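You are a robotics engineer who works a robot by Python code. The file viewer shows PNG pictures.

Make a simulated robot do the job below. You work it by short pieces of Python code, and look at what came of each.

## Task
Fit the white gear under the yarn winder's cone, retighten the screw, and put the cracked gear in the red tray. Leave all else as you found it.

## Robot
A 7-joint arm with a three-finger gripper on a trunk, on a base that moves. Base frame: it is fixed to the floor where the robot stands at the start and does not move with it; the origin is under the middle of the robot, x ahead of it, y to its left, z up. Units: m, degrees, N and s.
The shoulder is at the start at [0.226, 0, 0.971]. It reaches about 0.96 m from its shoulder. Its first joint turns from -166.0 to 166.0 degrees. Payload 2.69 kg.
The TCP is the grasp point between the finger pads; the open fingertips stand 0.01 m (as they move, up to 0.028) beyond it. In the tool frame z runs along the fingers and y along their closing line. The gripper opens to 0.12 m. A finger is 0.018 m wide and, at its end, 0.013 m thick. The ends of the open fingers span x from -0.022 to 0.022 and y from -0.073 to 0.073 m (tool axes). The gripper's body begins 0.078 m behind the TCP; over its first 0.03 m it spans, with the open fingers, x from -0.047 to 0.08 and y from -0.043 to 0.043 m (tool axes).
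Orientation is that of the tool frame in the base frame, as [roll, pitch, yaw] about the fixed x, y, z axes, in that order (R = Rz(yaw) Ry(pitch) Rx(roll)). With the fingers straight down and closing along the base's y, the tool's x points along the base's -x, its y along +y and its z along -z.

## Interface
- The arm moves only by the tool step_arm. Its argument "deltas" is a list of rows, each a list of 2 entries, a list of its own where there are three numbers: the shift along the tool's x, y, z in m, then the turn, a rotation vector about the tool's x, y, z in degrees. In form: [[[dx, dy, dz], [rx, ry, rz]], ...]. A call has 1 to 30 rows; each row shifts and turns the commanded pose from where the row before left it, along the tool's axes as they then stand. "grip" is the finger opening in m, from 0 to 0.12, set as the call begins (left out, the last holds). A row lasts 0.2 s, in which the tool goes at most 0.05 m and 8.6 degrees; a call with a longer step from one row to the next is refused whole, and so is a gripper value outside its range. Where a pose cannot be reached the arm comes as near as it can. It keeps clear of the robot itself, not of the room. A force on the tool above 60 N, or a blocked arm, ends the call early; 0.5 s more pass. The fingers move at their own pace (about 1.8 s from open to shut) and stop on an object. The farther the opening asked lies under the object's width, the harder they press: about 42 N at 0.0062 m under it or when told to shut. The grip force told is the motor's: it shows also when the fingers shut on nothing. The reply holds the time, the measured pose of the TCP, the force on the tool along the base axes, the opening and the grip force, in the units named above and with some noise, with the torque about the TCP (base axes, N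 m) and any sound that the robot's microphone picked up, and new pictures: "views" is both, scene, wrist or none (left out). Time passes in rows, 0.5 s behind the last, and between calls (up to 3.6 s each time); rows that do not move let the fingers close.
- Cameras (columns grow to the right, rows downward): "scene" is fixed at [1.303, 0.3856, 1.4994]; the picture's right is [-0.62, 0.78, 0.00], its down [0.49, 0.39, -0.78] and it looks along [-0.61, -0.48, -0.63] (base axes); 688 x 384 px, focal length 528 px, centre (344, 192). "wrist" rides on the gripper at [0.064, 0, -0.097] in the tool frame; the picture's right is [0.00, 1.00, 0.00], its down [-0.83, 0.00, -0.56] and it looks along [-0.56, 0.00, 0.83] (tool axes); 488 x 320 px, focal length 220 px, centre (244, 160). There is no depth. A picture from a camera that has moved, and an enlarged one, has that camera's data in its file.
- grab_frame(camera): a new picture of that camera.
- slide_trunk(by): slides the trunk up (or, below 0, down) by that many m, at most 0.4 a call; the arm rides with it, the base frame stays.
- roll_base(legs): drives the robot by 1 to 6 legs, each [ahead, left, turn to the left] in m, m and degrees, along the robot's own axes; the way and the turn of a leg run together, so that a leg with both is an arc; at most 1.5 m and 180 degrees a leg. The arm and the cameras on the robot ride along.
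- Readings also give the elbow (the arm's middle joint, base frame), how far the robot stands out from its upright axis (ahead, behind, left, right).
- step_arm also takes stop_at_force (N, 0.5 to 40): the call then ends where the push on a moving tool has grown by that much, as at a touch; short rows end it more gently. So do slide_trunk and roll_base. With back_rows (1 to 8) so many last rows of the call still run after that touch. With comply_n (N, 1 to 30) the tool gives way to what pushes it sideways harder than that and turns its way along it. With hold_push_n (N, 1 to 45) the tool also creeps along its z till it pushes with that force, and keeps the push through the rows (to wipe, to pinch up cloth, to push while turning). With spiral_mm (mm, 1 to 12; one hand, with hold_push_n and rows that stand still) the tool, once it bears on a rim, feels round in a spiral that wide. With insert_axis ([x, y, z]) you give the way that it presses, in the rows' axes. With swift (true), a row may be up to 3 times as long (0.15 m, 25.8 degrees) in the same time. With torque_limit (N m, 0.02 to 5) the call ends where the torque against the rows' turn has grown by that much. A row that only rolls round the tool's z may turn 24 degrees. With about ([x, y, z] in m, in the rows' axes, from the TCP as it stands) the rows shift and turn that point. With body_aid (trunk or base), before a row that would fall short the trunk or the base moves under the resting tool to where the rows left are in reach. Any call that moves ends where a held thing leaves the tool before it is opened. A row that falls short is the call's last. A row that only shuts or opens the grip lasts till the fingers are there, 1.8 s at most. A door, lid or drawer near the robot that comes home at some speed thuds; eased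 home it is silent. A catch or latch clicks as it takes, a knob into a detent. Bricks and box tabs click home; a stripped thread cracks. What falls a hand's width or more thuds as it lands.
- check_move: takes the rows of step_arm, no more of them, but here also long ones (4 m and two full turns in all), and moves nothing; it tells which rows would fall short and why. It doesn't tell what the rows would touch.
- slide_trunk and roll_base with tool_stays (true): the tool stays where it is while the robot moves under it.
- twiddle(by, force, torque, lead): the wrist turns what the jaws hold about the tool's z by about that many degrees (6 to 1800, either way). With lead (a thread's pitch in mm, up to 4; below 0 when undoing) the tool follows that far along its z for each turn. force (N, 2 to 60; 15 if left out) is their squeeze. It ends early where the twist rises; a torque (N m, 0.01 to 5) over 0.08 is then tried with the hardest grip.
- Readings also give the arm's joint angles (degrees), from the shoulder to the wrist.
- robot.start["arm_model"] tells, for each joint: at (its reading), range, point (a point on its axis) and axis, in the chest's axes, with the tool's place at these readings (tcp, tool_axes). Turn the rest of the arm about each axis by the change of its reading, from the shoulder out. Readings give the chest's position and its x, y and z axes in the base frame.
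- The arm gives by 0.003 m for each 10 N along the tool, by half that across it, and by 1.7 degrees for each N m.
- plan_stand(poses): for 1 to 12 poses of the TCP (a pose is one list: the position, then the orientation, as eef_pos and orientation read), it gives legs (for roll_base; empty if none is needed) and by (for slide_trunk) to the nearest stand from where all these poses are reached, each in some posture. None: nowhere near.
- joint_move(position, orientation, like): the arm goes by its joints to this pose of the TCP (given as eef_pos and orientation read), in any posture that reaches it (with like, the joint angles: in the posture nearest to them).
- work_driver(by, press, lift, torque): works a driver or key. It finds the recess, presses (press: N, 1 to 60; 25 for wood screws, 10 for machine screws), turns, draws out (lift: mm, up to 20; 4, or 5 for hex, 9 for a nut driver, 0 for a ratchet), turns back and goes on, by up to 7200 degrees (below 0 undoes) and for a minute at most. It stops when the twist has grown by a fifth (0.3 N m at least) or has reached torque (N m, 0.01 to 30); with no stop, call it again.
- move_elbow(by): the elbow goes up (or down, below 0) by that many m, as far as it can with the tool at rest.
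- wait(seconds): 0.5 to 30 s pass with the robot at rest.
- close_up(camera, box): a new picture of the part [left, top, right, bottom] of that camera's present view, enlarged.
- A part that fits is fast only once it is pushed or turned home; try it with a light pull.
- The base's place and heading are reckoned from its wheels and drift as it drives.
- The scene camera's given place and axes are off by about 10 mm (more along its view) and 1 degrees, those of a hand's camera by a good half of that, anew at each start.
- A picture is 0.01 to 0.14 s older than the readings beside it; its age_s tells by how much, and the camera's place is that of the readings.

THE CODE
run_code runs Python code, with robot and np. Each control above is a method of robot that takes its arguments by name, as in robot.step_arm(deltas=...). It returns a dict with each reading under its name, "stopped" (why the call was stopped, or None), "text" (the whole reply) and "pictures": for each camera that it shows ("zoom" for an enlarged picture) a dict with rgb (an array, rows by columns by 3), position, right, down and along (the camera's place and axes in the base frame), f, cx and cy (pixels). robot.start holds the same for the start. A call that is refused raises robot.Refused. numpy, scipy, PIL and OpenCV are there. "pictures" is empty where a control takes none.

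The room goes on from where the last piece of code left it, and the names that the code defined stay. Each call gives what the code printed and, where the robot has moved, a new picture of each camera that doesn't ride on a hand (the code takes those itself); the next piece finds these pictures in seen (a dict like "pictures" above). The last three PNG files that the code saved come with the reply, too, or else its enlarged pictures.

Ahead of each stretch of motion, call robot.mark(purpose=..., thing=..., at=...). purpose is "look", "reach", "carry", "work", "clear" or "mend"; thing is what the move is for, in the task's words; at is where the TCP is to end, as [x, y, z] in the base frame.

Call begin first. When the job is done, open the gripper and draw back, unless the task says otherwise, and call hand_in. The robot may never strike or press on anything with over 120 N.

Request:
begin()

```text
The code runs in /workdir/runs/start0.
t: 0.0
eef_pos: [0.5485, 0.2849, 0.9936]
orientation: [-180.0, 0.0, 180.0]
wrist_force: [0.3, 0.5, -0.5]
ft_torque: [0.01, -0.01, -0.02]
gripper_width: 0.12
grasp_force: 0.3
joint angles: [-97.0, 108.0, 64.3, 103.3, -114.8, -109.2, -14.6]
elbow: [0.2163, 0.3414, 1.0946]
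trunk travel left (down, up): [-0.548, 0.065]
robot x, y, heading: [0.0001, 0.0004, 0.4]
stands out: [0.595, 0.306, 0.408, 0.306]
chest position: [0.126, 0.0004, 0.971]
chest axes: [[1.0, 0.0, 0.0], [0.0, 1.0, 0.0], [0.0, 0.0, 1.0]]
at 0 s; pictures: scene
```

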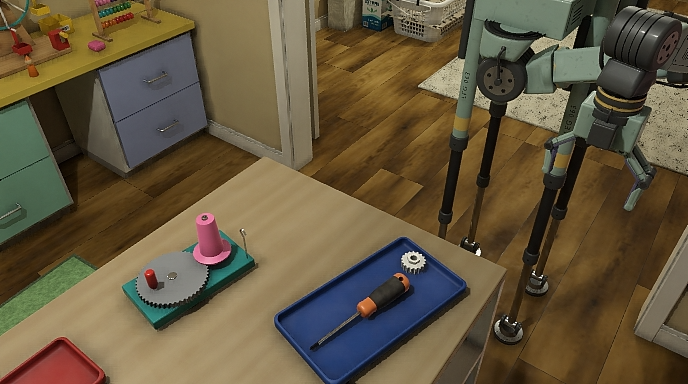

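```python
print(robot.start.keys())
print(robot.start['text'])
print(robot.start['arm_model'])
from PIL import Image
def save(p,name):
    Image.fromarray(np.asarray(p['rgb']).astype(np.uint8)).save(name)
r=robot.close_up(camera='scene',box=[110,195,280,340]); print(r['text']); z1=r['pictures']['zoom']; save(z1,'z1.png')
r=robot.close_up(camera='scene',box=[270,225,480,384]); z2=r['pictures']['zoom']; save(z2,'z2.png')
r=robot.grab_frame(camera='wrist'); w0=r['pictures']['wrist']; save(w0,'w0.png')
print({k:v for k,v in w0.items() if k!='rgb'})
print({k:v for k,v in z1.items() if k!='rgb'}, z1['rgb'].shape)
```

```text
dict_keys(['stopped', 'text', 't', 'eef_pos', 'orientation', 'wrist_force', 'ft_torque', 'gripper_width', 'grasp_force', 'joint angles', 'elbow', 'trunk travel left (down, up)', 'robot x, y, heading', 'stands out', 'chest position', 'chest axes', 'pictures', 'arm_model'])
t: 0.0
eef_pos: [0.5485, 0.2849, 0.9936]
orientation: [-180.0, 0.0, 180.0]
wrist_force: [0.3, 0.5, -0.5]
ft_torque: [0.01, -0.01, -0.02]
gripper_width: 0.12
grasp_force: 0.3
joint angles: [-97.0, 108.0, 64.3, 103.3, -114.8, -109.2, -14.6]
elbow: [0.2163, 0.3414, 1.0946]
trunk travel left (down, up): [-0.548, 0.065]
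robot x, y, heading: [0.0001, 0.0004, 0.4]
stands out: [0.595, 0.306, 0.408, 0.306]
chest position: [0.126, 0.0004, 0.971]
chest axes: [[1.0, 0.0, 0.0], [0.0, 1.0, 0.0], [0.0, 0.0, 1.0]]
{'at': [-97.03, 108.0, 64.34, 103.29, -114.75, -109.25, -14.64], 'range': [[-164.0, 164.0], [-66.0, 124.0], [-147.0, 147.0], [2.0, 147.0], [-164.0, 164.0], [-115.0, 115.0], [-172.0, 172.0]], 'point': [[0.1, 0.0, 0.1], [0.1, 0.0, 0.0], [0.0874, 0.1019, 0.0334], [0.0902, 0.339, 0.1258], [0.1988, 0.3437, 0.1777], [0.4224, 0.2853, 0.2584], [0.4224, 0.2853, 0.1884]], 'axis': [[0.0, 0.0, -1.0], [0.9925, 0.1225, 0.0], [-0.1165, 0.9439, 0.3091], [0.3956, 0.3295, -0.8573], [0.9134, -0.2387, 0.3297], [-0.2528, -0.9675, -0.0001], [0.0001, 0.0001, -1.0]], 'slides': [False, False, False, False, False, False, False], 'tcp': [0.4225, 0.2853, 0.023], 'tool_axes': [[-1.0, 0.0001, -0.0001], [0.0001, 1.0, 0.0001], [0.0001, 0.0001, -1.0]]}
2.65 times; it has an f, cx and cy of its own
{'position': array([0.4844, 0.2841, 1.0918]), 'right': array([-0.004 ,  1.    , -0.0016]), 'down': array([0.8308, 0.0042, 0.5566]), 'along': array([ 0.5566,  0.0009, -0.8308]), 'f': 220.5, 'cx': 244.0, 'cy': 160.0, 'age_s': 0.03}
{'position': array([1.303 , 0.3856, 1.4994]), 'right': array([-0.6223,  0.7828,  0.    ]), 'down': array([ 0.4909,  0.3902, -0.7789]), 'along': array([-0.6098, -0.4847, -0.6271]), 'f': 1397.0, 'cx': 738.6, 'cy': -7.9, 'age_s': 0.068} (384, 688, 3)
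at 0 s; pictures: z1.png, z2.png, w0.png
```

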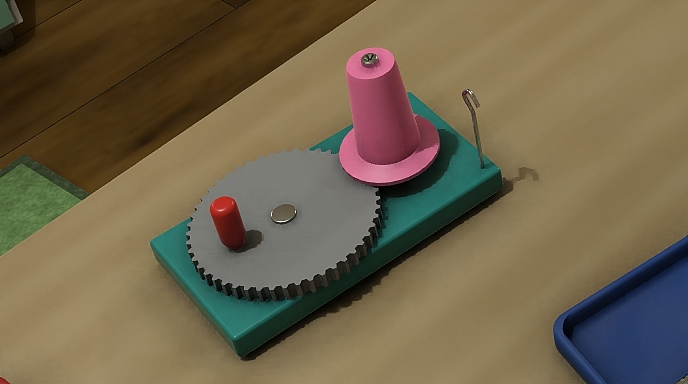

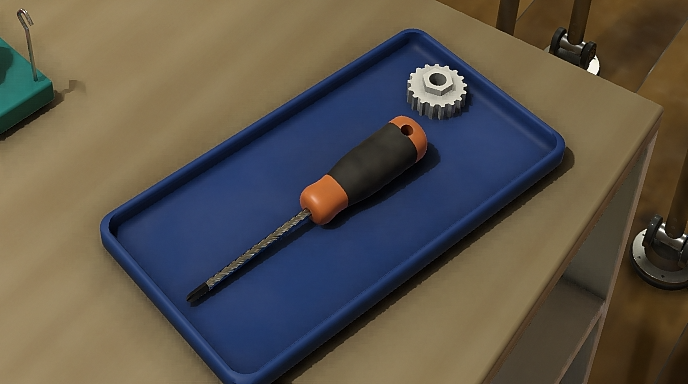

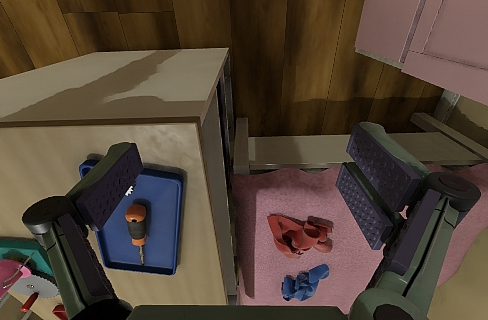

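```python
def zoom(cam,box,name=None):
    r=robot.close_up(camera=cam,box=box); p=r['pictures']['zoom']
    if name: save(p,name)
    return p
za=zoom('scene',[165,200,280,275],'za.png')
zb=zoom('scene',[360,235,460,300],'zb.png')
zc=zoom('wrist',[0,140,220,320],'zc.png')
for p in (za,zb,zc): print(p['f'],p['cx'],p['cy'],p['rgb'].shape)
```

```text
2700.9 966.1 -41.0 (384, 688, 3)
3116.4 -45.9 -254.0 (384, 688, 3)
392.1 433.8 35.6 (320, 488, 3)
at 0 s; pictures: za.png, zb.png, zc.png
```

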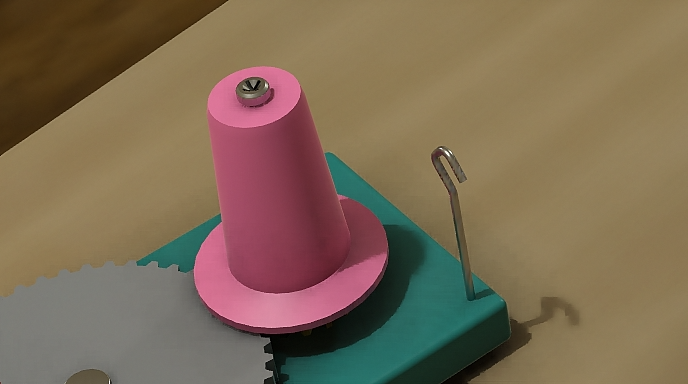

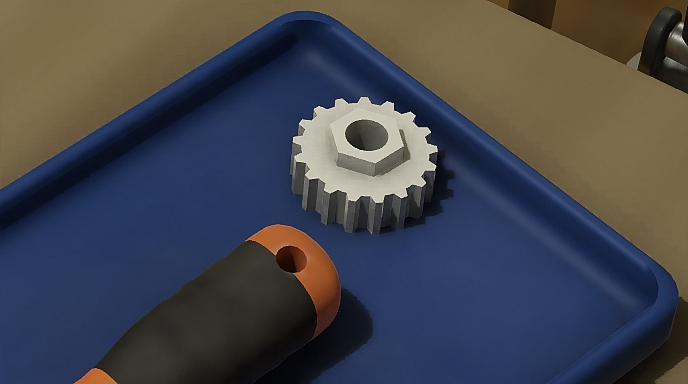

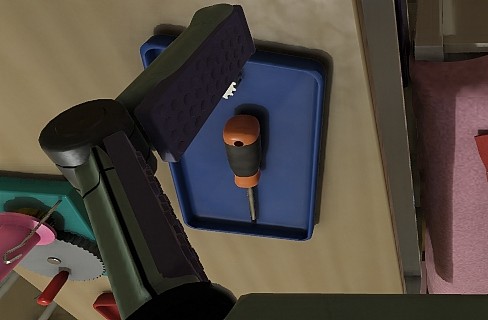

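```python
from scipy.spatial.transform import Rotation as Rot
np.set_printoptions(precision=4,suppress=True,linewidth=150)
def ray(p,u,v):
    d=np.array(p['along'])+np.array(p['right'])*(u-p['cx'])/p['f']+np.array(p['down'])*(v-p['cy'])/p['f']
    return np.array(p['position'],float),d/np.linalg.norm(d)
def onz(p,u,v,z):
    o,d=ray(p,u,v); return o+d*(z-o[2])/d[2]
def proj(p,X):
    X=np.asarray(X,float)-p['position']; zz=X@p['along']
    return np.stack([p['cx']+p['f']*(X@p['right'])/zz,p['cy']+p['f']*(X@p['down'])/zz],-1)
def tri(*obs):
    A=np.zeros((3,3));b=np.zeros(3);L=[]
    for p,u,v in obs:
        o,d=ray(p,u,v);M=np.eye(3)-np.outer(d,d);A+=M;b+=M@o;L.append((o,M))
    X=np.linalg.solve(A,b)
    return X,[round(float(np.linalg.norm(M@(X-o))),4) for o,M in L]
s0=robot.start['pictures']['scene']
print('corner',tri((z2,663,107),(w0,198,122)))
print('tip',tri((z2,188,301),(zc,254,224)))
print('hole',tri((zb,291,259),(zc,238,143)))
print('collar',tri((z2,308,212),(zc,249,186)))
print('biggear pin',tri((z1,284,213),(zc,54,262)))
print('crank top',tri((z1,223,203),(zc,42,301)))
zd=zoom('wrist',[70,150,200,280],'zd.png')
ze=zoom('wrist',[0,225,110,320],'ze.png')
zf=zoom('scene',[0,290,170,384],'zf.png')
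```

```text
corner (array([0.6152, 0.2146, 0.8004]), [0.0038, 0.0038])
tip (array([0.9646, 0.0534, 0.8106]), [0.0024, 0.0024])
hole (array([0.7813, 0.0938, 0.8369]), [0.0026, 0.0026])
collar (array([0.8697, 0.0759, 0.8219]), [0.0025, 0.0025])
biggear pin (array([ 1.0132, -0.2097,  0.8356]), [0.0034, 0.0034])
crank top (array([ 1.0454, -0.2161,  0.8678]), [0.0033, 0.0033])
at 0 s; pictures: zd.png, ze.png, zf.png
```

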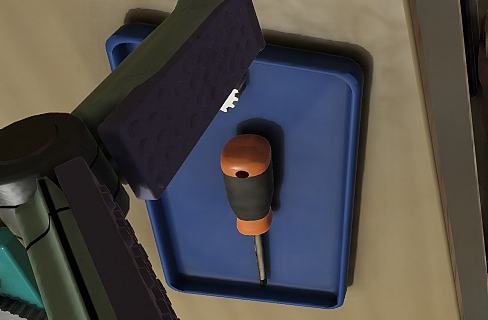

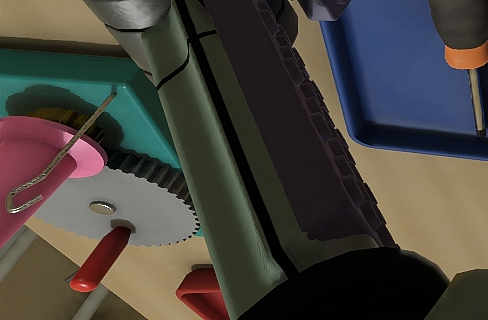

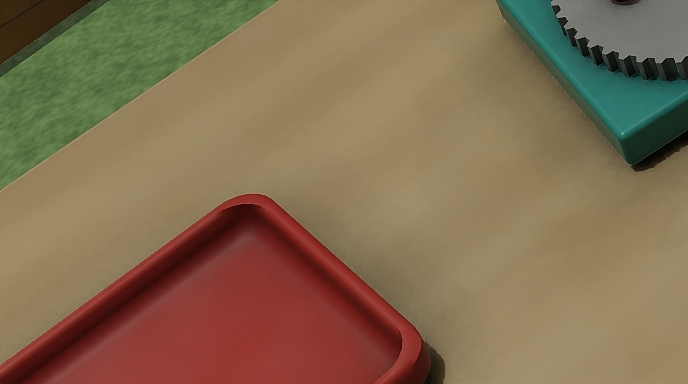

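```python
T=0.80
print('table corners',onz(s0,264,157,T),onz(s0,506,267,T),onz(s0,0,340,T),onz(s0,440,384,T))
print('table edge wrist',onz(w0,0,127,T),onz(w0,198,122,T),onz(w0,210,305,T))
print('blue tray',[onz(z2,*q,T+.018) for q in [(412,28),(567,150),(240,384),(100,228)]])
print('gear top',onz(zb,367,134,T+0.025))
print('base',[onz(z1,*q,T+.018) for q in [(150,243),(237,342),(501,170),(411,92)]])
print('base bottom',onz(z1,242,357,T),onz(z1,502,187,T))
print('red',[onz(zf,*q,T+.018) for q in [(250,195),(428,345),(0,368)]])
for z in (0.90,0.91,0.92,0.93): print('screw',onz(za,253,86,z))
print('flange',onz(za,291,262,0.845))
print('hook base',tri((za,471,298),(ze,114,93)),'hook top',tri((za,441,148),(ze,9,205)))
print('handle end',onz(z2,421,125,0.822),'tip',onz(z2,188,301,0.81))
zg=zoom('scene',[500,0,688,220],'zg.png')
zh=zoom('wrist',[300,100,488,320],'zh.png')
zi=zoom('scene',[190,205,222,228],'zi.png')
```

```text
table corners [ 0.6369 -0.3793  0.8   ] [0.61   0.2066 0.8   ] [ 1.2482 -0.3469  0.8   ] [0.8849 0.2318 0.8   ]
table edge wrist [ 0.6241 -0.0697  0.8   ] [0.6149 0.2184 0.8   ] [1.1776 0.1895 0.8   ]
blue tray [array([0.6755, 0.0278, 0.818 ]), array([0.711 , 0.1803, 0.818 ]), array([0.991 , 0.1158, 0.818 ]), array([ 0.9614, -0.0276,  0.818 ])]
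gear top [0.7152 0.076  0.825 ]
base [array([ 1.0725, -0.2758,  0.818 ]), array([ 1.0847, -0.168 ,  0.818 ]), array([ 0.8888, -0.1474,  0.818 ]), array([ 0.8751, -0.2535,  0.818 ])]
base bottom [ 1.0838 -0.1711  0.8   ] [ 0.8886 -0.1494  0.8   ]
red [array([ 1.1883, -0.2589,  0.818 ]), array([ 1.1821, -0.1491,  0.818 ]), array([ 1.2812, -0.2592,  0.818 ])]
screw [ 0.9215 -0.2222  0.9   ]
screw [ 0.9279 -0.2121  0.91  ]
screw [ 0.9343 -0.2019  0.92  ]
screw [ 0.9406 -0.1918  0.93  ]
flange [ 0.9374 -0.1975  0.845 ]
hook base (array([ 0.8992, -0.1522,  0.8217]), [0.003, 0.003]) hook top (array([ 0.8988, -0.1558,  0.8891]), [0.0035, 0.0035])
handle end [0.7581 0.0896 0.822 ] tip [0.9635 0.0505 0.81  ]
at 0 s; pictures: zg.png, zh.png, zi.png
```

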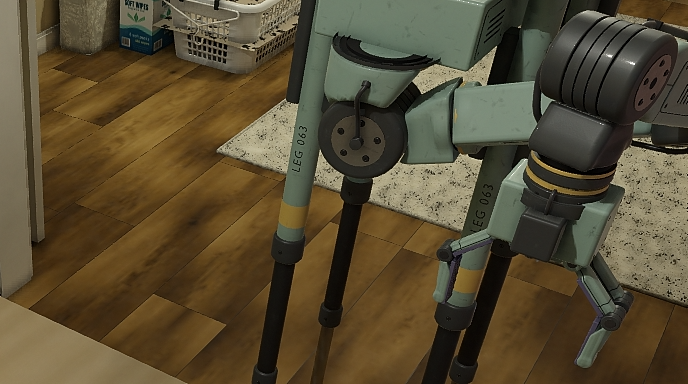

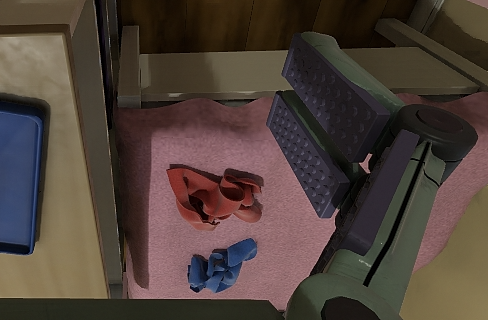

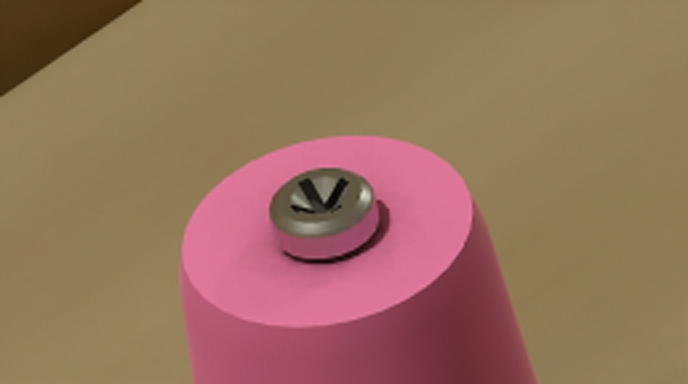

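```python
print('feet',[onz(s0,*q,0.02) for q in [(470,250),(509,332),(537,287)]])
def Rdown(yaw=0,tilt=0):
    # fingers down, camera on robot side, heading yaw; tilt>0 points the fingers forward
    return Rot.from_euler('z',yaw,degrees=True)*Rot.from_euler('y',-tilt,degrees=True)*Rot.from_matrix(np.diag([-1.,1,-1]))
def Rside(h):
    z=np.array([np.cos(np.radians(h)),np.sin(np.radians(h)),0]);x=np.array([0,0,1.]);return Rot.from_matrix(np.stack([x,np.cross(z,x),z],1))
def pose(p,R): return [float(a) for a in list(p)+list(R.as_euler('xyz',degrees=True))]
P=[pose([0.80,0.085,0.835],Rdown(-11)),pose([0.715,0.076,0.835],Rdown(0)),pose([0.935,-0.2,1.03],Rdown(0)),pose([0.935,-0.2,0.85],Rdown(0)),
   pose([0.935,-0.2,1.075],Rside(-120)),pose([0.935,-0.2,1.075],Rside(-30))]
for extra in ([],[pose([1.235,-0.205,0.84],Rdown(0,0))],[pose([1.235,-0.205,0.84],Rdown(0,10))],[pose([1.235,-0.205,0.84],Rdown(0,20))]):
    print(robot.plan_stand(poses=P+extra)['text'])
AM=robot.start['arm_model']
def fk(q,chest):
    Rm=np.eye(3);t=np.zeros(3);pts=[]
    for i in range(7):
        a=np.array(AM['axis'][i]);a/=np.linalg.norm(a);p=np.array(AM['point'][i])
        pts.append(Rm@p+t+chest)
        Ri=Rot.from_rotvec(a*np.radians(q[i]-AM['at'][i])).as_matrix()
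        t=t+Rm@(p-Ri@p);Rm=Rm@Ri
    return Rm@np.array(AM['tcp'])+t+chest,Rm@np.array(AM['tool_axes']).T,pts
pts=np.array(AM['point']);print(np.linalg.norm(pts[3]-pts[1]),np.linalg.norm(pts[5]-pts[3]))
zj=zoom('scene',[400,150,640,384],'zj.png')
zk=zoom('scene',[305,268,420,355],'zk.png')
```

```text
feet [array([-0.1592, -0.1433,  0.02  ]), array([0.1069, 0.1438, 0.02  ]), array([-0.1411,  0.1388,  0.02  ])]
solution.py:74: UserWarning: Gimbal lock detected. Setting third angle to zero since it is not possible to uniquely determine all angles.
legs: [[0.225, -0.075, 0.0]]
by: 0.0
legs: [[0.975, -0.75, 0.0], [0.0, 0.0, 90.0]]
by: 0.0
legs: [[0.3, -0.3, 0.0]]
by: 0.0
legs: [[0.3, -0.3, 0.0]]
by: 0.0
0.36172182682276727 0.3616950234659028
at 0 s; pictures: scene, zj.png, zk.png
```

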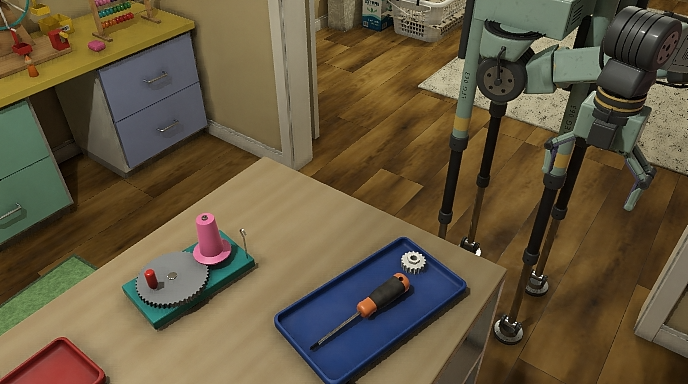

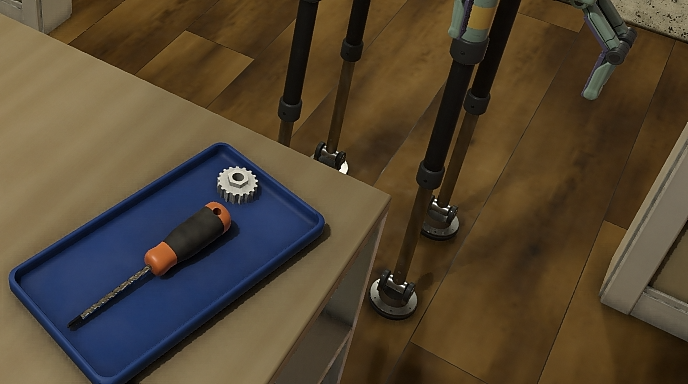

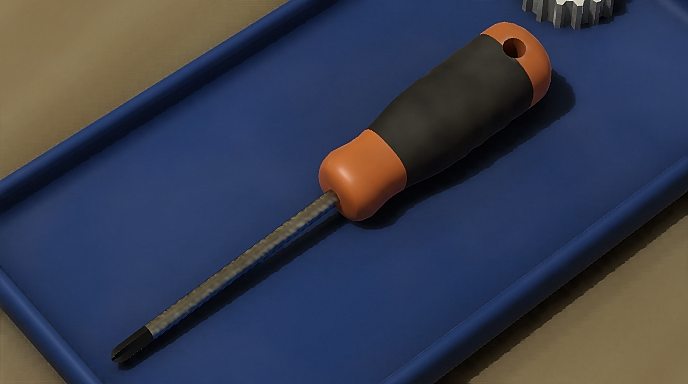

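```python
import warnings; warnings.filterwarnings('ignore')
from scipy.optimize import least_squares
LO=np.array(AM['range'])[:,0];HI=np.array(AM['range'])[:,1]
def ik(p,R,chest,q0,w=1e-4):
    def f(q):
        t,M,_=fk(q,chest)
        return np.r_[(t-p)*10,Rot.from_matrix(M@R.as_matrix().T).as_rotvec()*2,w*(q-q0),0.004*((q-(LO+HI)/2)/((HI-LO)/2))**8]
    s=least_squares(f,np.clip(q0,LO+.1,HI-.1),bounds=(LO,HI),x_scale=50)
    return s.x,np.linalg.norm(s.fun[:6])
def interp(p0,R0,p1,R1,s):
    return np.array(p0)+(np.array(p1)-p0)*s, R0*Rot.from_rotvec((R0.inv()*R1).as_rotvec()*s)
def simulate(seq,chest,q,n=8):
    p,M,_=fk(q,chest);R=Rot.from_matrix(M)
    for name,p1,R1 in seq:
        e=0
        for s in np.linspace(0,1,n+1)[1:]:
            a,b=interp(p,R,p1,R1,s);q,er=ik(a,b,chest,q);e=max(e,er)
        p,R=np.array(p1),R1
        print(name,np.round(q),'err %.3f'%e,'elbow',fk(q,chest)[2][3].round(2))
    return q
q0=np.array(AM['at'])
for st in [(0.29,-0.2),(0.29,-0.1)]:
    ch=np.array([0.126+st[0],st[1],0.971]);print(st)
    simulate([('pick',[0.80,0.085,0.835],Rdown(-11)),('up',[0.8,0.085,1.0],Rdown(-11)),('h-90',[0.935,-0.19,1.09],Rside(-90)),('h-120',[0.935,-0.2,1.075],Rside(-120)),('h-140',[0.935,-0.2,1.075],Rside(-140)),('h-60',[0.935,-0.2,1.075],Rside(-60)),('h-30',[0.935,-0.2,1.075],Rside(-30)),
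     ('up',[0.8,0.085,1.0],Rdown(-11)),('cone',[0.935,-0.2,1.03],Rdown(0)),('gear',[0.935,-0.2,0.85],Rdown(0)),('red',[1.23,-0.205,0.85],Rdown(0,5)),('white',[0.715,0.076,0.835],Rdown(0))],ch,q0)
```

```text
(0.29, -0.2)
pick [-108.  102.   81.  121. -105.  -91.   -4.] err 0.000 elbow [0.44 0.14 1.05]
up [-106.  114.   65.  108. -121. -104.    0.] err 0.000 elbow [0.46 0.12 1.13]
h-90 [ -70.   69.   52.  104. -150.  -74. -132.] err 0.000 elbow [0.66 0.11 0.86]
h-120 [ -43.   65.   34.   84. -151. -106. -136.] err 0.000 elbow [0.78 0.02 0.84]
h-140 [ -40.   71.   43.   75. -164. -115. -131.] err 0.138 elbow [0.8  0.01 0.88]
h-60 [ -76.   56.   46.  128. -114.  -57. -162.] err 0.000 elbow [0.62 0.1  0.79]
h-30 [-111.  115.   72.  147. -150.   13. -149.] err 0.040 elbow [0.43 0.11 1.13]
up [-106.  112.   64.  108. -120. -106.   -1.] err 0.000 elbow [0.46 0.12 1.12]
cone [ -59.  116.   65.  101. -122. -107.  -53.] err 0.000 elbow [0.71 0.05 1.14]
gear [ -61.  104.   80.  117. -107.  -92.  -58.] err 0.000 elbow [0.72 0.09 1.06]
red [-19. 101.  92.  39. -97. -92. -20.] err 0.000 elbow [ 0.86 -0.12  1.04]
white [-122.   99.   76.  133. -106.  -94.  -12.] err 0.000 elbow [0.36 0.12 1.04]
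(0.29, -0.1)
pick [-102.  103.   78.  133. -108.  -90.  -21.] err 0.000 elbow [0.48 0.25 1.06]
up [-101.  113.   58.  118. -126. -104.  -17.] err 0.000 elbow [0.48 0.22 1.13]
h-90 [ -64.   71.   56.  112. -146.  -60. -136.] err 0.000 elbow [0.69 0.2  0.87]
h-120 [ -37.   63.   37.   91. -145.  -95. -136.] err 0.000 elbow [0.8  0.08 0.83]
h-140 [ -26.   68.   36.   76. -154. -112. -133.] err 0.000 elbow [0.83 0.04 0.86]
h-60 [ -79.   75.   63.  136. -108.  -30. -172.] err 0.000 elbow [0.61 0.24 0.89]
h-30 [ -96.  124.   71.  147. -164.   23. -143.] err 0.272 elbow [0.52 0.19 1.18]
up [ -99.  111.   57.  118. -125. -106.  -19.] err 0.000 elbow [0.49 0.23 1.12]
cone [ -44.  116.   66.   99. -121. -107.  -65.] err 0.000 elbow [0.77 0.1  1.14]
gear [ -46.  104.   81.  115. -106.  -92.  -70.] err 0.000 elbow [0.78 0.13 1.06]
red [ -8. 101.  93.  33. -96. -93. -25.] err 0.000 elbow [ 0.87 -0.09  1.03]
white [-116.   97.   71.  145. -110.  -95.  -32.] err 0.000 elbow [0.39 0.24 1.03]
at 0 s; pictures: none, as the robot has not moved
```

```python
def ik_e(p,R,chest,q0,ez):
    def f(q):
        t,M,pts=fk(q,chest)
        return np.r_[(t-p)*10,Rot.from_matrix(M@R.as_matrix().T).as_rotvec()*2,0.3*(pts[3][2]-ez),1e-5*(q-q0)]
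    s=least_squares(f,np.clip(q0,LO+.1,HI-.1),bounds=(LO,HI),x_scale=50)
    return s.x,np.linalg.norm(s.fun[:6])
for st in [(0.28,-0.15)]:
    ch=np.array([0.126+st[0],st[1],1.03]);print(st)
    for ez in (0.98,1.05,1.15):
      for seed in ([-70,80,70,104,-150,-74,-132],[-70,80,70,104,30,74,48]):
        q=np.array(seed,float);print(' ez',ez)
        for h in (-140,-120,-100,-80,-60,-45,-30):
            q,e=ik_e(np.array([0.935,-0.2,1.075])-Rside(h).apply([0,0,0.012]),Rside(h),ch,q,ez)
            print('   ',h,q.round(),'%.3f'%e,fk(q,ch)[2][3].round(2))
```

```text
(0.28, -0.15)
 ez 0.98
    -140 [ -40.   73.   58.   72. -164. -115. -116.] 0.059 [0.79 0.05 0.95]
    -120 [ -55.   75.   66.   85. -164.  -96. -112.] 0.000 [0.74 0.12 0.95]
    -100 [ -70.   77.   72.  101. -164.  -74. -111.] 0.000 [0.66 0.17 0.96]
    -80 [ -84.   81.   77.  117. -164.  -49. -111.] 0.000 [0.58 0.2  0.98]
    -60 [ -93.   81.   78.  133. -147.  -25. -128.] 0.000 [0.52 0.21 0.98]
    -45 [ -99.   96.   82.  144. -164.    1. -116.] 0.002 [0.48 0.21 1.07]
    -30 [ -98.  106.   82.  147. -164.   15. -122.] 0.294 [0.49 0.2  1.13]
 ez 0.98
    -140 [-43.  82.  72.  70.   7. 115.  74.] 0.002 [0.79 0.07 0.99]
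    -120 [-57.  80.  72.  85.  10.  95.  73.] 0.000 [0.73 0.13 0.98]
    -100 [-71.  81.  75. 101.  12.  73.  73.] 0.000 [0.65 0.18 0.98]
    -80 [-84.  81.  77. 117.  16.  49.  69.] 0.000 [0.58 0.2  0.98]
    -60 [-93.  81.  78. 133.  33.  25.  52.] 0.000 [0.52 0.21 0.98]
    -45 [-96.  81.  77. 144.  96.  15. -10.] 0.000 [0.5  0.21 0.98]
    -30 [-93.  81.  75. 147. 129.  25. -44.] 0.293 [0.52 0.21 0.98]
 ez 1.05
    -140 [ -40.   73.   58.   72. -164. -115. -116.] 0.059 [0.79 0.05 0.95]
    -120 [ -55.   75.   66.   85. -164.  -96. -112.] 0.001 [0.74 0.12 0.95]
    -100 [ -70.   77.   72.  101. -164.  -74. -111.] 0.001 [0.66 0.17 0.96]
    -80 [ -84.   81.   77.  117. -164.  -49. -110.] 0.001 [0.58 0.2  0.98]
    -60 [ -94.   88.   81.  133. -164.  -22. -112.] 0.001 [0.51 0.21 1.02]
    -45 [ -99.   96.   82.  144. -164.    1. -116.] 0.001 [0.48 0.21 1.07]
    -30 [ -98.  106.   82.  147. -164.   15. -122.] 0.293 [0.49 0.2  1.13]
 ez 1.05
    -140 [-45.  93.  87.  70.  -3. 115.  86.] 0.000 [0.78 0.08 1.05]
    -120 [-59.  93.  86.  85.  -3.  94.  86.] 0.000 [0.72 0.14 1.05]
    -100 [-73.  93.  86. 101.  -2.  72.  86.] 0.000 [0.65 0.18 1.05]
    -80 [-85.  93.  85. 117.  -2.  48.  85.] 0.000 [0.57 0.21 1.05]
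    -60 [-95.  92.  83. 133.   2.  22.  81.] 0.000 [0.51 0.21 1.05]
    -45 [-99.  92.  81. 145. -75.  -3. 157.] 0.000 [0.49 0.21 1.05]
    -30 [-96.  93.  78. 147. -30. -17. 110.] 0.294 [0.5  0.21 1.05]
 ez 1.15
    -140 [ -40.   74.   58.   72. -164. -115. -116.] 0.059 [0.79 0.05 0.95]
    -120 [ -55.   75.   66.   85. -164.  -96. -112.] 0.003 [0.74 0.12 0.95]
    -100 [ -70.   77.   72.  101. -164.  -74. -111.] 0.003 [0.66 0.17 0.96]
    -80 [ -84.   81.   77.  117. -164.  -49. -110.] 0.003 [0.58 0.2  0.98]
    -60 [ -94.   88.   81.  133. -164.  -22. -112.] 0.003 [0.51 0.21 1.02]
    -45 [ -99.   99.   83.  145. -109.    3. -172.] 0.005 [0.48 0.21 1.09]
    -30 [ -99.  108.   83.  147. -159.   15. -129.] 0.293 [0.49 0.19 1.15]
 ez 1.15
    -140 [-45.  98.  94.  70.  -8. 115.  91.] 0.008 [0.78 0.08 1.08]
    -120 [-57. 111. 107.  85. -21.  98. 104.] 0.000 [0.72 0.12 1.15]
    -100 [-72. 111. 101. 101. -22.  75. 104.] 0.000 [0.64 0.16 1.15]
    -80 [-85. 110.  95. 117. -27.  52. 107.] 0.000 [0.57 0.19 1.15]
    -60 [-96. 109.  90. 133. -41.  28. 120.] 0.000 [0.5  0.19 1.15]
    -45 [-100.  109.   86.  144.   84.  -14.   -8.] 0.000 [0.48 0.19 1.15]
    -30 [-99. 110.  83. 147.  27. -16.  45.] 0.293 [0.49 0.19 1.16]
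at 0 s; pictures: none, as the robot has not moved
```

```python
for cz in (0.971,1.03):
  ch=np.array([0.126+0.22,-0.2,cz])
  for ez in (1.12,1.2):
    q=np.array([-70,100,70,104,-150,-74,-132.]);print(cz,' ez',ez)
    for h in (-110,-100,-90,-80,-70,-60,-50,-40,-30,-20,-10,0,10,20):
        q,e=ik_e(np.array([0.935,-0.2,1.075])-Rside(h).apply([0,0,0.012]),Rside(h),ch,q,ez)
        print('   ',h,q.round(),'%.3f'%e,fk(q,ch)[2][3].round(2))
print(onz(s0,300,170,0),onz(s0,210,132,0),onz(s0,635,335,0))
```

```text
0.971  ez 1.12
    -110 [ -53.   81.   60.   71. -164.  -98. -115.] 0.003 [0.69 0.07 0.94]
    -100 [ -61.   82.   63.   81. -164.  -85. -115.] 0.003 [0.65 0.1  0.93]
    -90 [ -68.   82.   66.   90. -164.  -73. -115.] 0.003 [0.61 0.12 0.94]
    -80 [ -75.   84.   69.  100. -164.  -60. -115.] 0.003 [0.57 0.14 0.95]
    -70 [ -82.   86.   72.  108. -164.  -47. -116.] 0.003 [0.53 0.15 0.96]
    -60 [ -88.   90.   74.  117. -164.  -33. -117.] 0.003 [0.49 0.16 0.98]
    -50 [ -93.   95.   75.  125. -164.  -18. -120.] 0.002 [0.46 0.16 1.01]
    -40 [ -97.  102.   76.  132. -164.   -3. -124.] 0.002 [0.44 0.15 1.05]
    -30 [ -99.  113.   77.  139. -162.   14. -134.] 0.000 [0.43 0.13 1.12]
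    -20 [-101.  124.   78.  144. -164.   29. -139.] 0.072 [0.43 0.1  1.18]
    -10 [ -97.  124.   82.  147. -164.   42. -137.] 0.325 [0.44 0.1  1.18]
    0 [ -90.  124.   88.  147. -164.   54. -133.] 0.572 [0.48 0.1  1.17]
    10 [  -6.   41.   16.  147. -164.  100.   -8.] 0.020 [ 0.71 -0.18  0.72]
    20 [ -33.   58.   50.  144. -164.  112.  -36.] 0.008 [ 0.73 -0.05  0.8 ]
0.971  ez 1.2
    -110 [ -53.   82.   60.   71. -164.  -98. -115.] 0.004 [0.69 0.07 0.94]
    -100 [ -61.   82.   63.   81. -164.  -85. -115.] 0.004 [0.65 0.1  0.93]
    -90 [ -68.   82.   66.   90. -164.  -73. -115.] 0.004 [0.61 0.12 0.94]
    -80 [ -75.   84.   69.  100. -164.  -60. -115.] 0.004 [0.57 0.14 0.95]
    -70 [ -82.   86.   72.  108. -164.  -47. -116.] 0.004 [0.53 0.15 0.96]
    -60 [ -88.   90.   74.  117. -164.  -33. -117.] 0.004 [0.49 0.16 0.98]
    -50 [ -93.   95.   75.  125. -164.  -18. -120.] 0.004 [0.46 0.16 1.01]
    -40 [ -97.  102.   76.  132. -164.   -3. -124.] 0.004 [0.44 0.15 1.06]
    -30 [-102.  124.   80.  139. -134.   20. -166.] 0.000 [0.42 0.1  1.18]
    -20 [-101.  124.   78.  144. -164.   29. -139.] 0.072 [0.43 0.1  1.18]
    -10 [ -97.  124.   82.  147. -164.   42. -137.] 0.325 [0.44 0.1  1.18]
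    0 [ -90.  124.   88.  147. -164.   54. -133.] 0.572 [0.48 0.1  1.17]
    10 [  -6.   41.   16.  147. -164.  100.   -8.] 0.020 [ 0.71 -0.18  0.72]
    20 [ -33.   58.   50.  144. -164.  112.  -36.] 0.010 [ 0.73 -0.05  0.8 ]
1.03  ez 1.12
    -110 [ -55.   79.   67.   73. -164.  -97. -108.] 0.002 [0.68 0.07 0.97]
    -100 [ -63.   79.   70.   83. -164.  -85. -108.] 0.002 [0.64 0.1  0.97]
    -90 [ -71.   80.   73.   92. -164.  -72. -108.] 0.002 [0.6  0.12 0.97]
    -80 [ -78.   81.   76.  101. -164.  -59. -108.] 0.002 [0.56 0.14 0.98]
    -70 [ -84.   83.   78.  110. -164.  -46. -109.] 0.002 [0.52 0.15 0.99]
    -60 [ -89.   86.   80.  119. -164.  -32. -110.] 0.002 [0.49 0.16 1.01]
    -50 [ -93.   90.   82.  127. -164.  -17. -111.] 0.002 [0.46 0.16 1.03]
    -40 [ -96.   96.   84.  135. -164.   -1. -114.] 0.001 [0.44 0.16 1.07]
    -30 [ -96.  104.   86.  141. -163.   17. -120.] 0.000 [0.44 0.15 1.12]
    -20 [ -94.  118.   88.  147. -164.   36. -129.] 0.004 [0.46 0.12 1.2 ]
    -10 [ -89.  124.   92.  147. -164.   48. -134.] 0.221 [0.48 0.1  1.23]
    0 [ -80.  124.   99.  147. -164.   63. -132.] 0.457 [0.53 0.09 1.23]
    10 [ -34.   39.   47.  147. -164.   95.  -28.] 0.171 [ 0.66 -0.08  0.77]
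    20 [ -46.   60.   68.  147. -164.  110.  -51.] 0.009 [0.69 0.01 0.86]
1.03  ez 1.2
    -110 [ -55.   79.   67.   73. -164.  -97. -108.] 0.003 [0.68 0.07 0.97]
    -100 [ -63.   79.   70.   83. -164.  -85. -108.] 0.003 [0.64 0.1  0.97]
    -90 [ -71.   80.   73.   92. -164.  -72. -108.] 0.003 [0.6  0.12 0.98]
    -80 [ -78.   81.   76.  101. -164.  -59. -108.] 0.003 [0.56 0.14 0.98]
    -70 [ -84.   83.   78.  110. -164.  -46. -109.] 0.004 [0.52 0.15 0.99]
    -60 [ -89.   86.   80.  119. -164.  -32. -110.] 0.004 [0.49 0.16 1.01]
    -50 [ -93.   90.   82.  127. -164.  -17. -111.] 0.004 [0.46 0.16 1.04]
    -40 [ -96.   96.   84.  135. -164.   -1. -114.] 0.004 [0.44 0.16 1.07]
    -30 [ -97.  118.   91.  141. -135.   24. -155.] 0.000 [0.44 0.12 1.2 ]
    -20 [ -94.  118.   88.  147. -164.   36. -130.] 0.000 [0.46 0.12 1.2 ]
    -10 [ -89.  124.   92.  147. -164.   48. -134.] 0.221 [0.48 0.1  1.23]
    0 [ -80.  124.   99.  147. -164.   63. -132.] 0.457 [0.53 0.09 1.23]
    10 [ -34.   39.   48.  147. -164.   95.  -28.] 0.172 [ 0.66 -0.08  0.77]
    20 [ -46.   60.   69.  147. -164.  110.  -51.] 0.011 [0.69 0.01 0.86]
[-0.1554 -1.0423  0.    ] [-0.1102 -1.6412  0.    ] [-0.1638  0.4803  0.    ]
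at 0 s; pictures: none, as the robot has not moved
```

```python
LOG=[]
def state(r):
    global cur
    cur=r; LOG.append(r); return r
def PR(r=None):
    r=r or cur
    return np.array(r['eef_pos'],float),Rot.from_euler('xyz',r['orientation'],degrees=True)
robot.mark(purpose='reach',thing='screwdriver',at=[0.77,0.085,0.99])
r=state(robot.roll_base(legs=[[0.22,-0.2,0]]))
print(r['text'])
w1=robot.grab_frame(camera='wrist')['pictures']['wrist']; save(w1,'w1.png'); r1=r
```

```text
t: 2.4
eef_pos: [0.7673, 0.0863, 0.9945]
orientation: [-180.0, 0.0, 179.9]
wrist_force: [-0.6, 0.3, -0.3]
ft_torque: [0.02, -0.03, 0.02]
gripper_width: 0.12
grasp_force: 0.0
joint angles: [-97.0, 108.0, 64.3, 103.3, -114.8, -109.2, -14.6]
elbow: [0.4315, 0.1416, 1.0982]
trunk travel left (down, up): [-0.548, 0.065]
robot x, y, heading: [0.2227, -0.1998, 0.1]
stands out: [0.595, 0.306, 0.408, 0.306]
chest position: [0.3436, -0.1977, 0.9721]
chest axes: [[1.0, -0.002, 0.0], [0.002, 1.0, 0.0002], [0.0, -0.0002, 1.0]]
at 2 s; pictures: scene, w1.png
```

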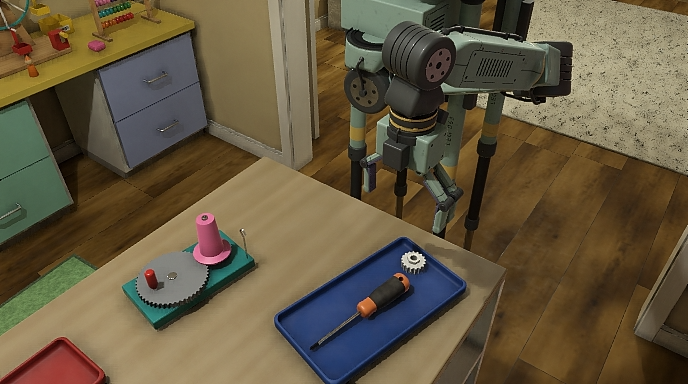

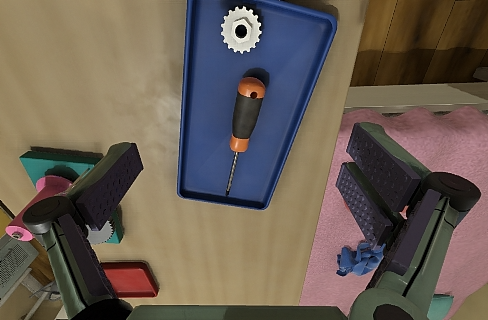

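```python
a1=zoom('wrist',[200,2,282,56],'a1.png')
a2=zoom('wrist',[150,70,340,200],'a2.png')
a3=zoom('wrist',[0,140,160,250],'a3.png')
print({k:v for k,v in w1.items() if k!='rgb'})
```

```text
{'position': array([0.7009, 0.0873, 1.0914]), 'right': array([-0.0019,  1.    ,  0.    ]), 'down': array([0.8311, 0.0016, 0.5562]), 'along': array([ 0.5562,  0.0011, -0.8311]), 'f': 220.5, 'cx': 244.0, 'cy': 160.0, 'age_s': 0.034}
at 2 s; pictures: a1.png, a2.png, a3.png
```

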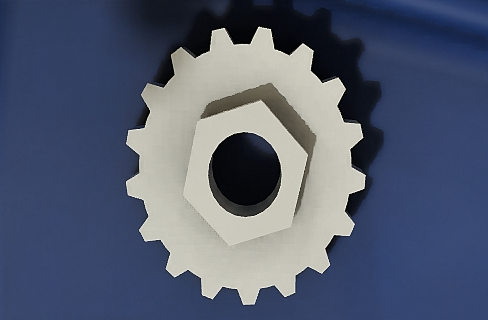

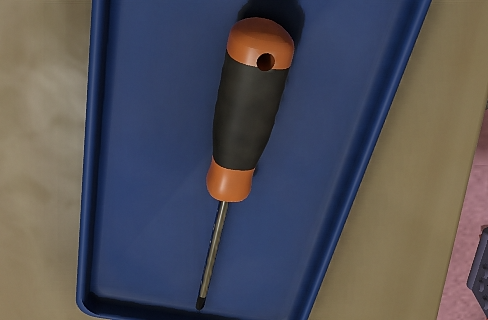

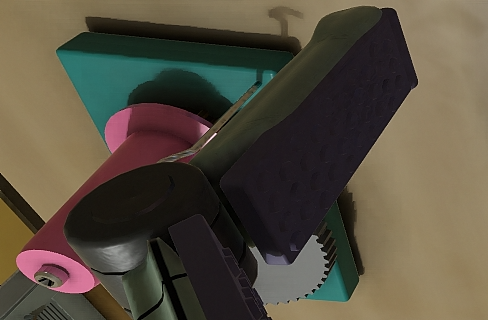

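```python
a4=zoom('wrist',[200,165,260,205],'a4.png')
a5=zoom('wrist',[80,230,190,305],'a5.png')
a6=zoom('scene',[330,130,500,245],'a6.png')
```

```text
at 2 s; pictures: a4.png, a5.png, a6.png
```

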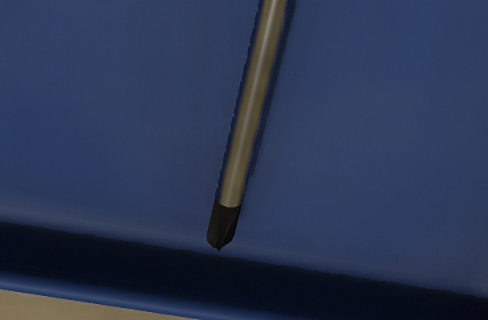

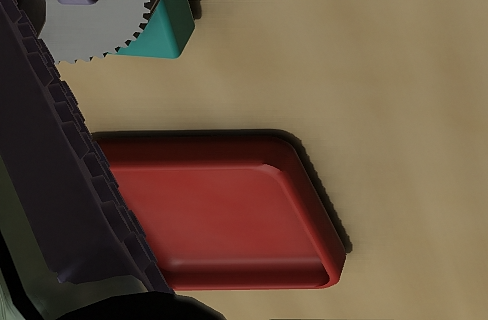

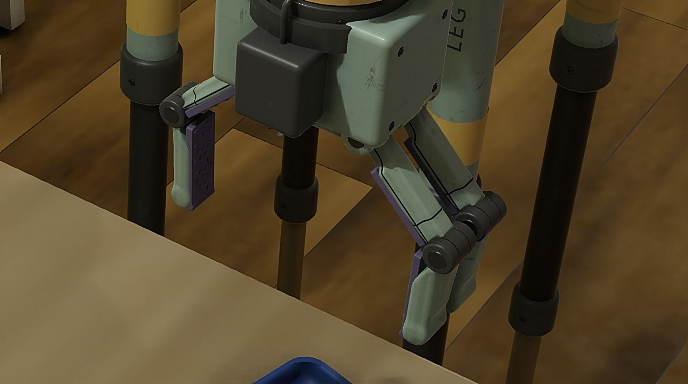

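```python
f1=zoom('wrist',[50,130,210,235],'f1.png')
f2=zoom('wrist',[290,115,488,255],'f2.png')
f3=zoom('scene',[350,150,470,245],'f3.png')
p,R=PR()
for X in ([-.009,-.06,.01],[.009,-.06,.01],[-.022,.06,.01],[-.004,.06,.01],[.004,.06,.01],[.022,.06,.01]):
    W=p+R.apply(X);print(X,proj(f1 if X[1]<0 else f2,W),proj(f3,W))
print(R.inv().apply(w1['position']-p),R.inv().apply(w1['along']),R.inv().apply(w1['right']))
p,R=PR(robot.start)
print(R.inv().apply(w0['position']-p),R.inv().apply(w0['along']),R.inv().apply(w0['right']))
```

```text
[-0.009, -0.06, 0.01] [276.7989 106.9477] [198.5202 175.6427]
[0.009, -0.06, 0.01] [251.0577  24.8991] [225.7823 152.8763]
[-0.022, 0.06, 0.01] [144.8551 154.6939] [452.1675 327.2699]
[-0.004, 0.06, 0.01] [161.8785  99.8826] [478.1514 300.35  ]
[0.004, 0.06, 0.01] [170.3291  72.6735] [489.4617 288.6322]
[0.022, 0.06, 0.01] [191.7621   3.6642] [514.3925 262.8033]
[ 0.0664  0.0009 -0.0969] [-0.5562  0.0021  0.8311] [ 0.0036  1.     -0.    ]
[ 0.0641 -0.0008 -0.0982] [-0.5566  0.0009  0.8308] [0.004  1.     0.0016]
at 2 s; pictures: f1.png, f2.png, f3.png
```

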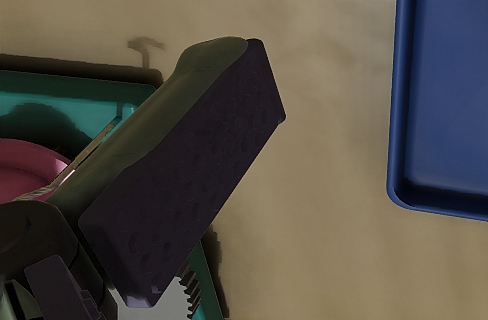

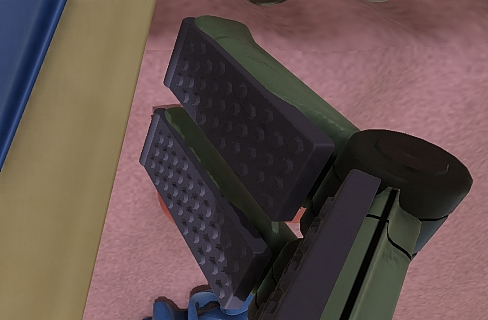

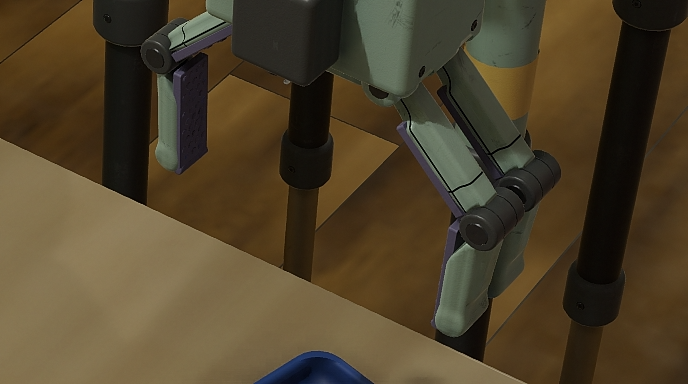

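```python
for i in range(4):
    g=robot.grab_frame(camera='wrist');q=g['pictures']['wrist'];print(q['position'],q['along'],q['right'])
print(g.keys(),g['text'])
for q in (a1,a2,a3,a4,a5,f1,f2): print(q['position'],q['along'],q['f'],q['cx'],q['cy'])
b1=zoom('wrist',[0,200,81,254],'b1.png')
b2=zoom('wrist',[10,135,91,189],'b2.png')
b3=zoom('wrist',[210,70,291,124],'b3.png')
```

```text
[0.7009 0.0873 1.0914] [ 0.5562  0.0011 -0.8311] [-0.0019  1.      0.    ]
[0.7009 0.0873 1.0914] [ 0.5562  0.0011 -0.8311] [-0.0019  1.      0.    ]
[0.7009 0.0873 1.0914] [ 0.5562  0.0011 -0.8311] [-0.0019  1.      0.    ]
[0.7009 0.0873 1.0914] [ 0.5562  0.0011 -0.8311] [-0.0019  1.      0.    ]
dict_keys(['stopped', 'text', 'taken', 'pictures']) taken
[0.7009 0.0873 1.0914] [ 0.5562  0.0011 -0.8311] 1306.9 261.8 936.3
[0.7009 0.0873 1.0914] [ 0.5562  0.0011 -0.8311] 542.9 241.5 221.5
[0.7009 0.0873 1.0914] [ 0.5562  0.0011 -0.8311] 641.6 709.8 58.2
[0.7009 0.0873 1.0914] [ 0.5562  0.0011 -0.8311] 1764.4 356.0 -40.0
[0.7009 0.0873 1.0914] [ 0.5562  0.0011 -0.8311] 941.0 709.1 -298.7
[0.7009 0.0873 1.0914] [ 0.5562  0.0011 -0.8311] 672.1 591.4 91.4
[0.7009 0.0873 1.0914] [ 0.5562  0.0011 -0.8311] 504.1 -69.7 102.9
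at 2 s; pictures: b1.png, b2.png, b3.png
```

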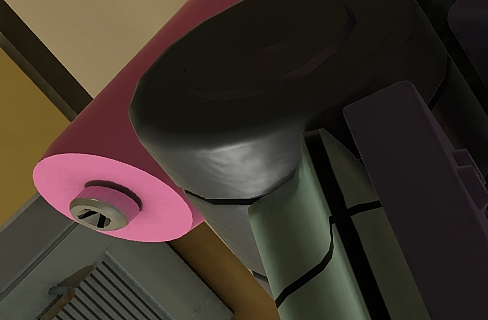

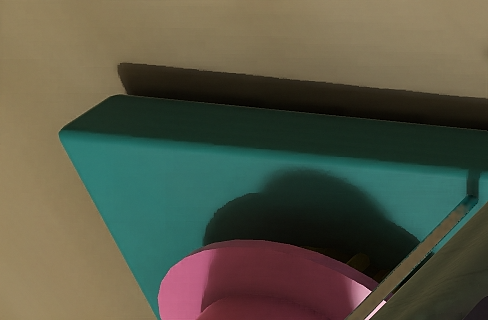

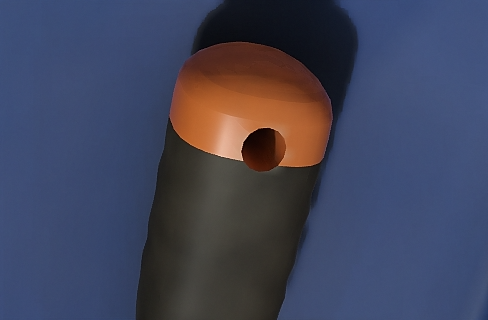

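```python
MT=np.array([0.0642,-0.0003,-0.0974]); 
_al=np.array([-0.5564,0.0015,0.831]);_al/=np.linalg.norm(_al);_r=np.array([0.0038,1,0.0008]);_r-=_al*(_r@_al);_r/=np.linalg.norm(_r)
MR=Rot.from_matrix(np.stack([_r,np.cross(_al,_r),_al],1))
def camR(p): return Rot.from_matrix(np.stack([p['right'],p['down'],p['along']],1))
def toolpose(w):
    R=camR(w)*MR.inv(); return np.array(w['position'])-R.apply(MT),R
def is_scene(p): return abs(p['position'][0]-1.303)<1e-3 and abs(p['position'][2]-1.4994)<1e-3
CAL=np.zeros(15)
def C(p,cal=None):
    cal=CAL if cal is None else cal
    c=cal[:6] if is_scene(p) else cal[6:12]
    R=camR(p);o=np.array(p['position'])+R.apply(c[:3]);R=R*Rot.from_rotvec(c[3:])
    if not is_scene(p) and np.allclose(p['position'],w0['position']):
        Z=Rot.from_rotvec([0,0,cal[14]]);o=Z.apply(o)+[cal[12],cal[13],0];R=Z*R
    M=R.as_matrix();q=dict(p);q.update(position=o,right=M[:,0],down=M[:,1],along=M[:,2]);return q
OBS={}
for i,(a,b) in enumerate(zip([(262,100),(308,154),(291,226),(231,246),(183,195),(197,121)],[(395,119),(402,146),(374,163),(337,152),(330,124),(358,109)])):
    OBS['hex%d'%i]=[(a1,*a),(zb,*b)]
OBS['tip']=[(a4,219,249),(zk,112,361),(zd,264,285)]
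OBS['hole']=[(b3,264,149),(zk,514,47),(zd,242,174)]
OBS['screw']=[(b1,96,213),(zi,322,197)]
OBS['pin']=[(z1,284,212),(ze,102,207)]
OBS['hookb']=[(za,471,298),(ze,114,93),(b2,472,200)]
OBS['bc00']=[(b2,62,134),(za,329,153)]
OBS['bc11']=[(a5,178,56),(zf,622,137)]
OBS['tcorner']=[(z2,663,107),(w0,198,122)]
TOBS=[(f1,286,119,[-.009,-.06,.01],w1),(f1,261,39,[.009,-.06,.01],w1),(f2,139,161,[-.022,.06,.01],w1),(f2,154,112,[-.004,.06,.01],w1),(f2,163,82,[.004,.06,.01],w1),(f2,183,18,[.022,.06,.01],w1),
      (f3,180,174,[-.009,-.06,.01],w1),(f3,206,152,[.009,-.06,.01],w1),(f3,432,325,[-.022,.06,.01],w1)]
PT={}
def BA(verbose=True):
    global CAL,PT
    names=list(OBS);X0=np.array([tri(*[(C(p),u,v) for p,u,v in OBS[n]])[0] for n in names])
    TW=[]
    for p,u,v,X,w in TOBS:
        t,R=toolpose(w);TW.append(t+R.apply(X))
    sig=np.array([.01,.01,.015,.017,.017,.017,.005,.005,.006,.01,.01,.01,.006,.006,.008])
    def f(x):
        cal=x[:15];X=x[15:].reshape(-1,3);out=[cal/sig];cache={}
        def CC(p):
            if id(p) not in cache: cache[id(p)]=C(p,cal)
            return cache[id(p)]
        for n,Xi in zip(names,X):
            for p,u,v in OBS[n]:
                out.append((proj(CC(p),Xi)-[u,v])/np.hypot(1.2,p['f']*0.0004))
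        for (p,u,v,_,w),W in zip(TOBS,TW):
            d=np.linalg.norm(W-p['position']);out.append((proj(CC(p),W)-[u,v])/np.hypot(1.5,p['f']*0.0007/d))
        return np.concatenate(out)
    s=least_squares(f,np.r_[CAL,X0.ravel()],x_scale=0.01,loss='soft_l1',f_scale=2)
    CAL=s.x[:15];X=s.x[15:].reshape(-1,3);PT=dict(zip(names,X))
    sd=np.sqrt(np.diag(np.linalg.inv(s.jac.T@s.jac)))
    print('cal',CAL,'cost',s.cost)
    if verbose:
        for i,n in enumerate(names): print(n,X[i],'sd',(sd[15+3*i:18+3*i]*1000).round(1),[tuple((proj(C(p),X[i])-[u,v]).round(1).tolist()) for p,u,v in OBS[n]])
        print([tuple((proj(C(p),W)-[u,v]).round(1).tolist()) for (p,u,v,_,w),W in zip(TOBS,TW)])
BA()
```

```text
cal [ 0.004   0.0026 -0.0018  0.0026  0.0066 -0.0032  0.0017 -0.0049 -0.0045 -0.0023 -0.0022  0.0002 -0.0006  0.001   0.0014] cost 3.700318635550797
hex0 [0.7004 0.0886 0.8276] sd [1.  0.8 1.8] [(0.3, -0.1), (-0.9, -0.1)]
hex1 [0.7083 0.0966 0.8275] sd [0.9 0.7 1.8] [(-0.2, 0.1), (0.6, 0.1)]
hex2 [0.7194 0.0938 0.8274] sd [0.9 0.7 1.7] [(-0.2, 0.1), (0.5, 0.1)]
hex3 [0.7226 0.083  0.8276] sd [0.9 0.7 1.8] [(-0.3, 0.1), (0.9, 0.2)]
hex4 [0.7145 0.0747 0.8278] sd [0.9 0.8 1.8] [(0.2, -0.1), (-0.7, -0.2)]
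hex5 [0.7034 0.0774 0.8272] sd [1.  0.8 1.9] [(0.3, -0.1), (-1.1, -0.2)]
tip [0.9591 0.059  0.8109] sd [1.6 1.4 2.1] [(-0.2, 0.0), (-0.0, -0.2), (0.8, -0.1)]
hole [0.7746 0.1    0.8384] sd [0.9 0.7 1.5] [(-0.2, 0.0), (0.5, 0.0), (0.2, 0.1)]
screw [ 0.9274 -0.1962  0.917 ] sd [1.7 2.3 1.8] [(0.1, -0.0), (-0.2, -0.5)]
pin [ 1.0054 -0.205   0.8352] sd [2.3 2.9 2.9] [(0.3, 0.8), (-0.5, 0.1)]
hookb [ 0.892  -0.1463  0.8229] sd [1.6 2.2 2.3] [(-0.3, -0.5), (0.1, -0.1), (0.2, -0.0)]
bc00 [ 0.8728 -0.2414  0.8218] sd [1.9 3.  2.6] [(-0.0, 0.0), (0.0, 0.1)]
bc11 [ 1.0791 -0.1606  0.8193] sd [2.5 2.9 2.8] [(-0.0, 0.0), (0.0, 0.1)]
tcorner [0.608  0.2203 0.8017] sd [1.9 1.7 3. ] [(0.3, 0.2), (-0.7, 0.1)]
[(-0.8, -0.5), (-0.3, 1.1), (-0.1, 1.0), (1.0, -2.6), (-0.1, 1.3), (0.1, -0.6), (-0.2, 0.4), (1.0, -0.1), (-0.8, 0.4)]
at 2 s; pictures: none, as the robot has not moved
```

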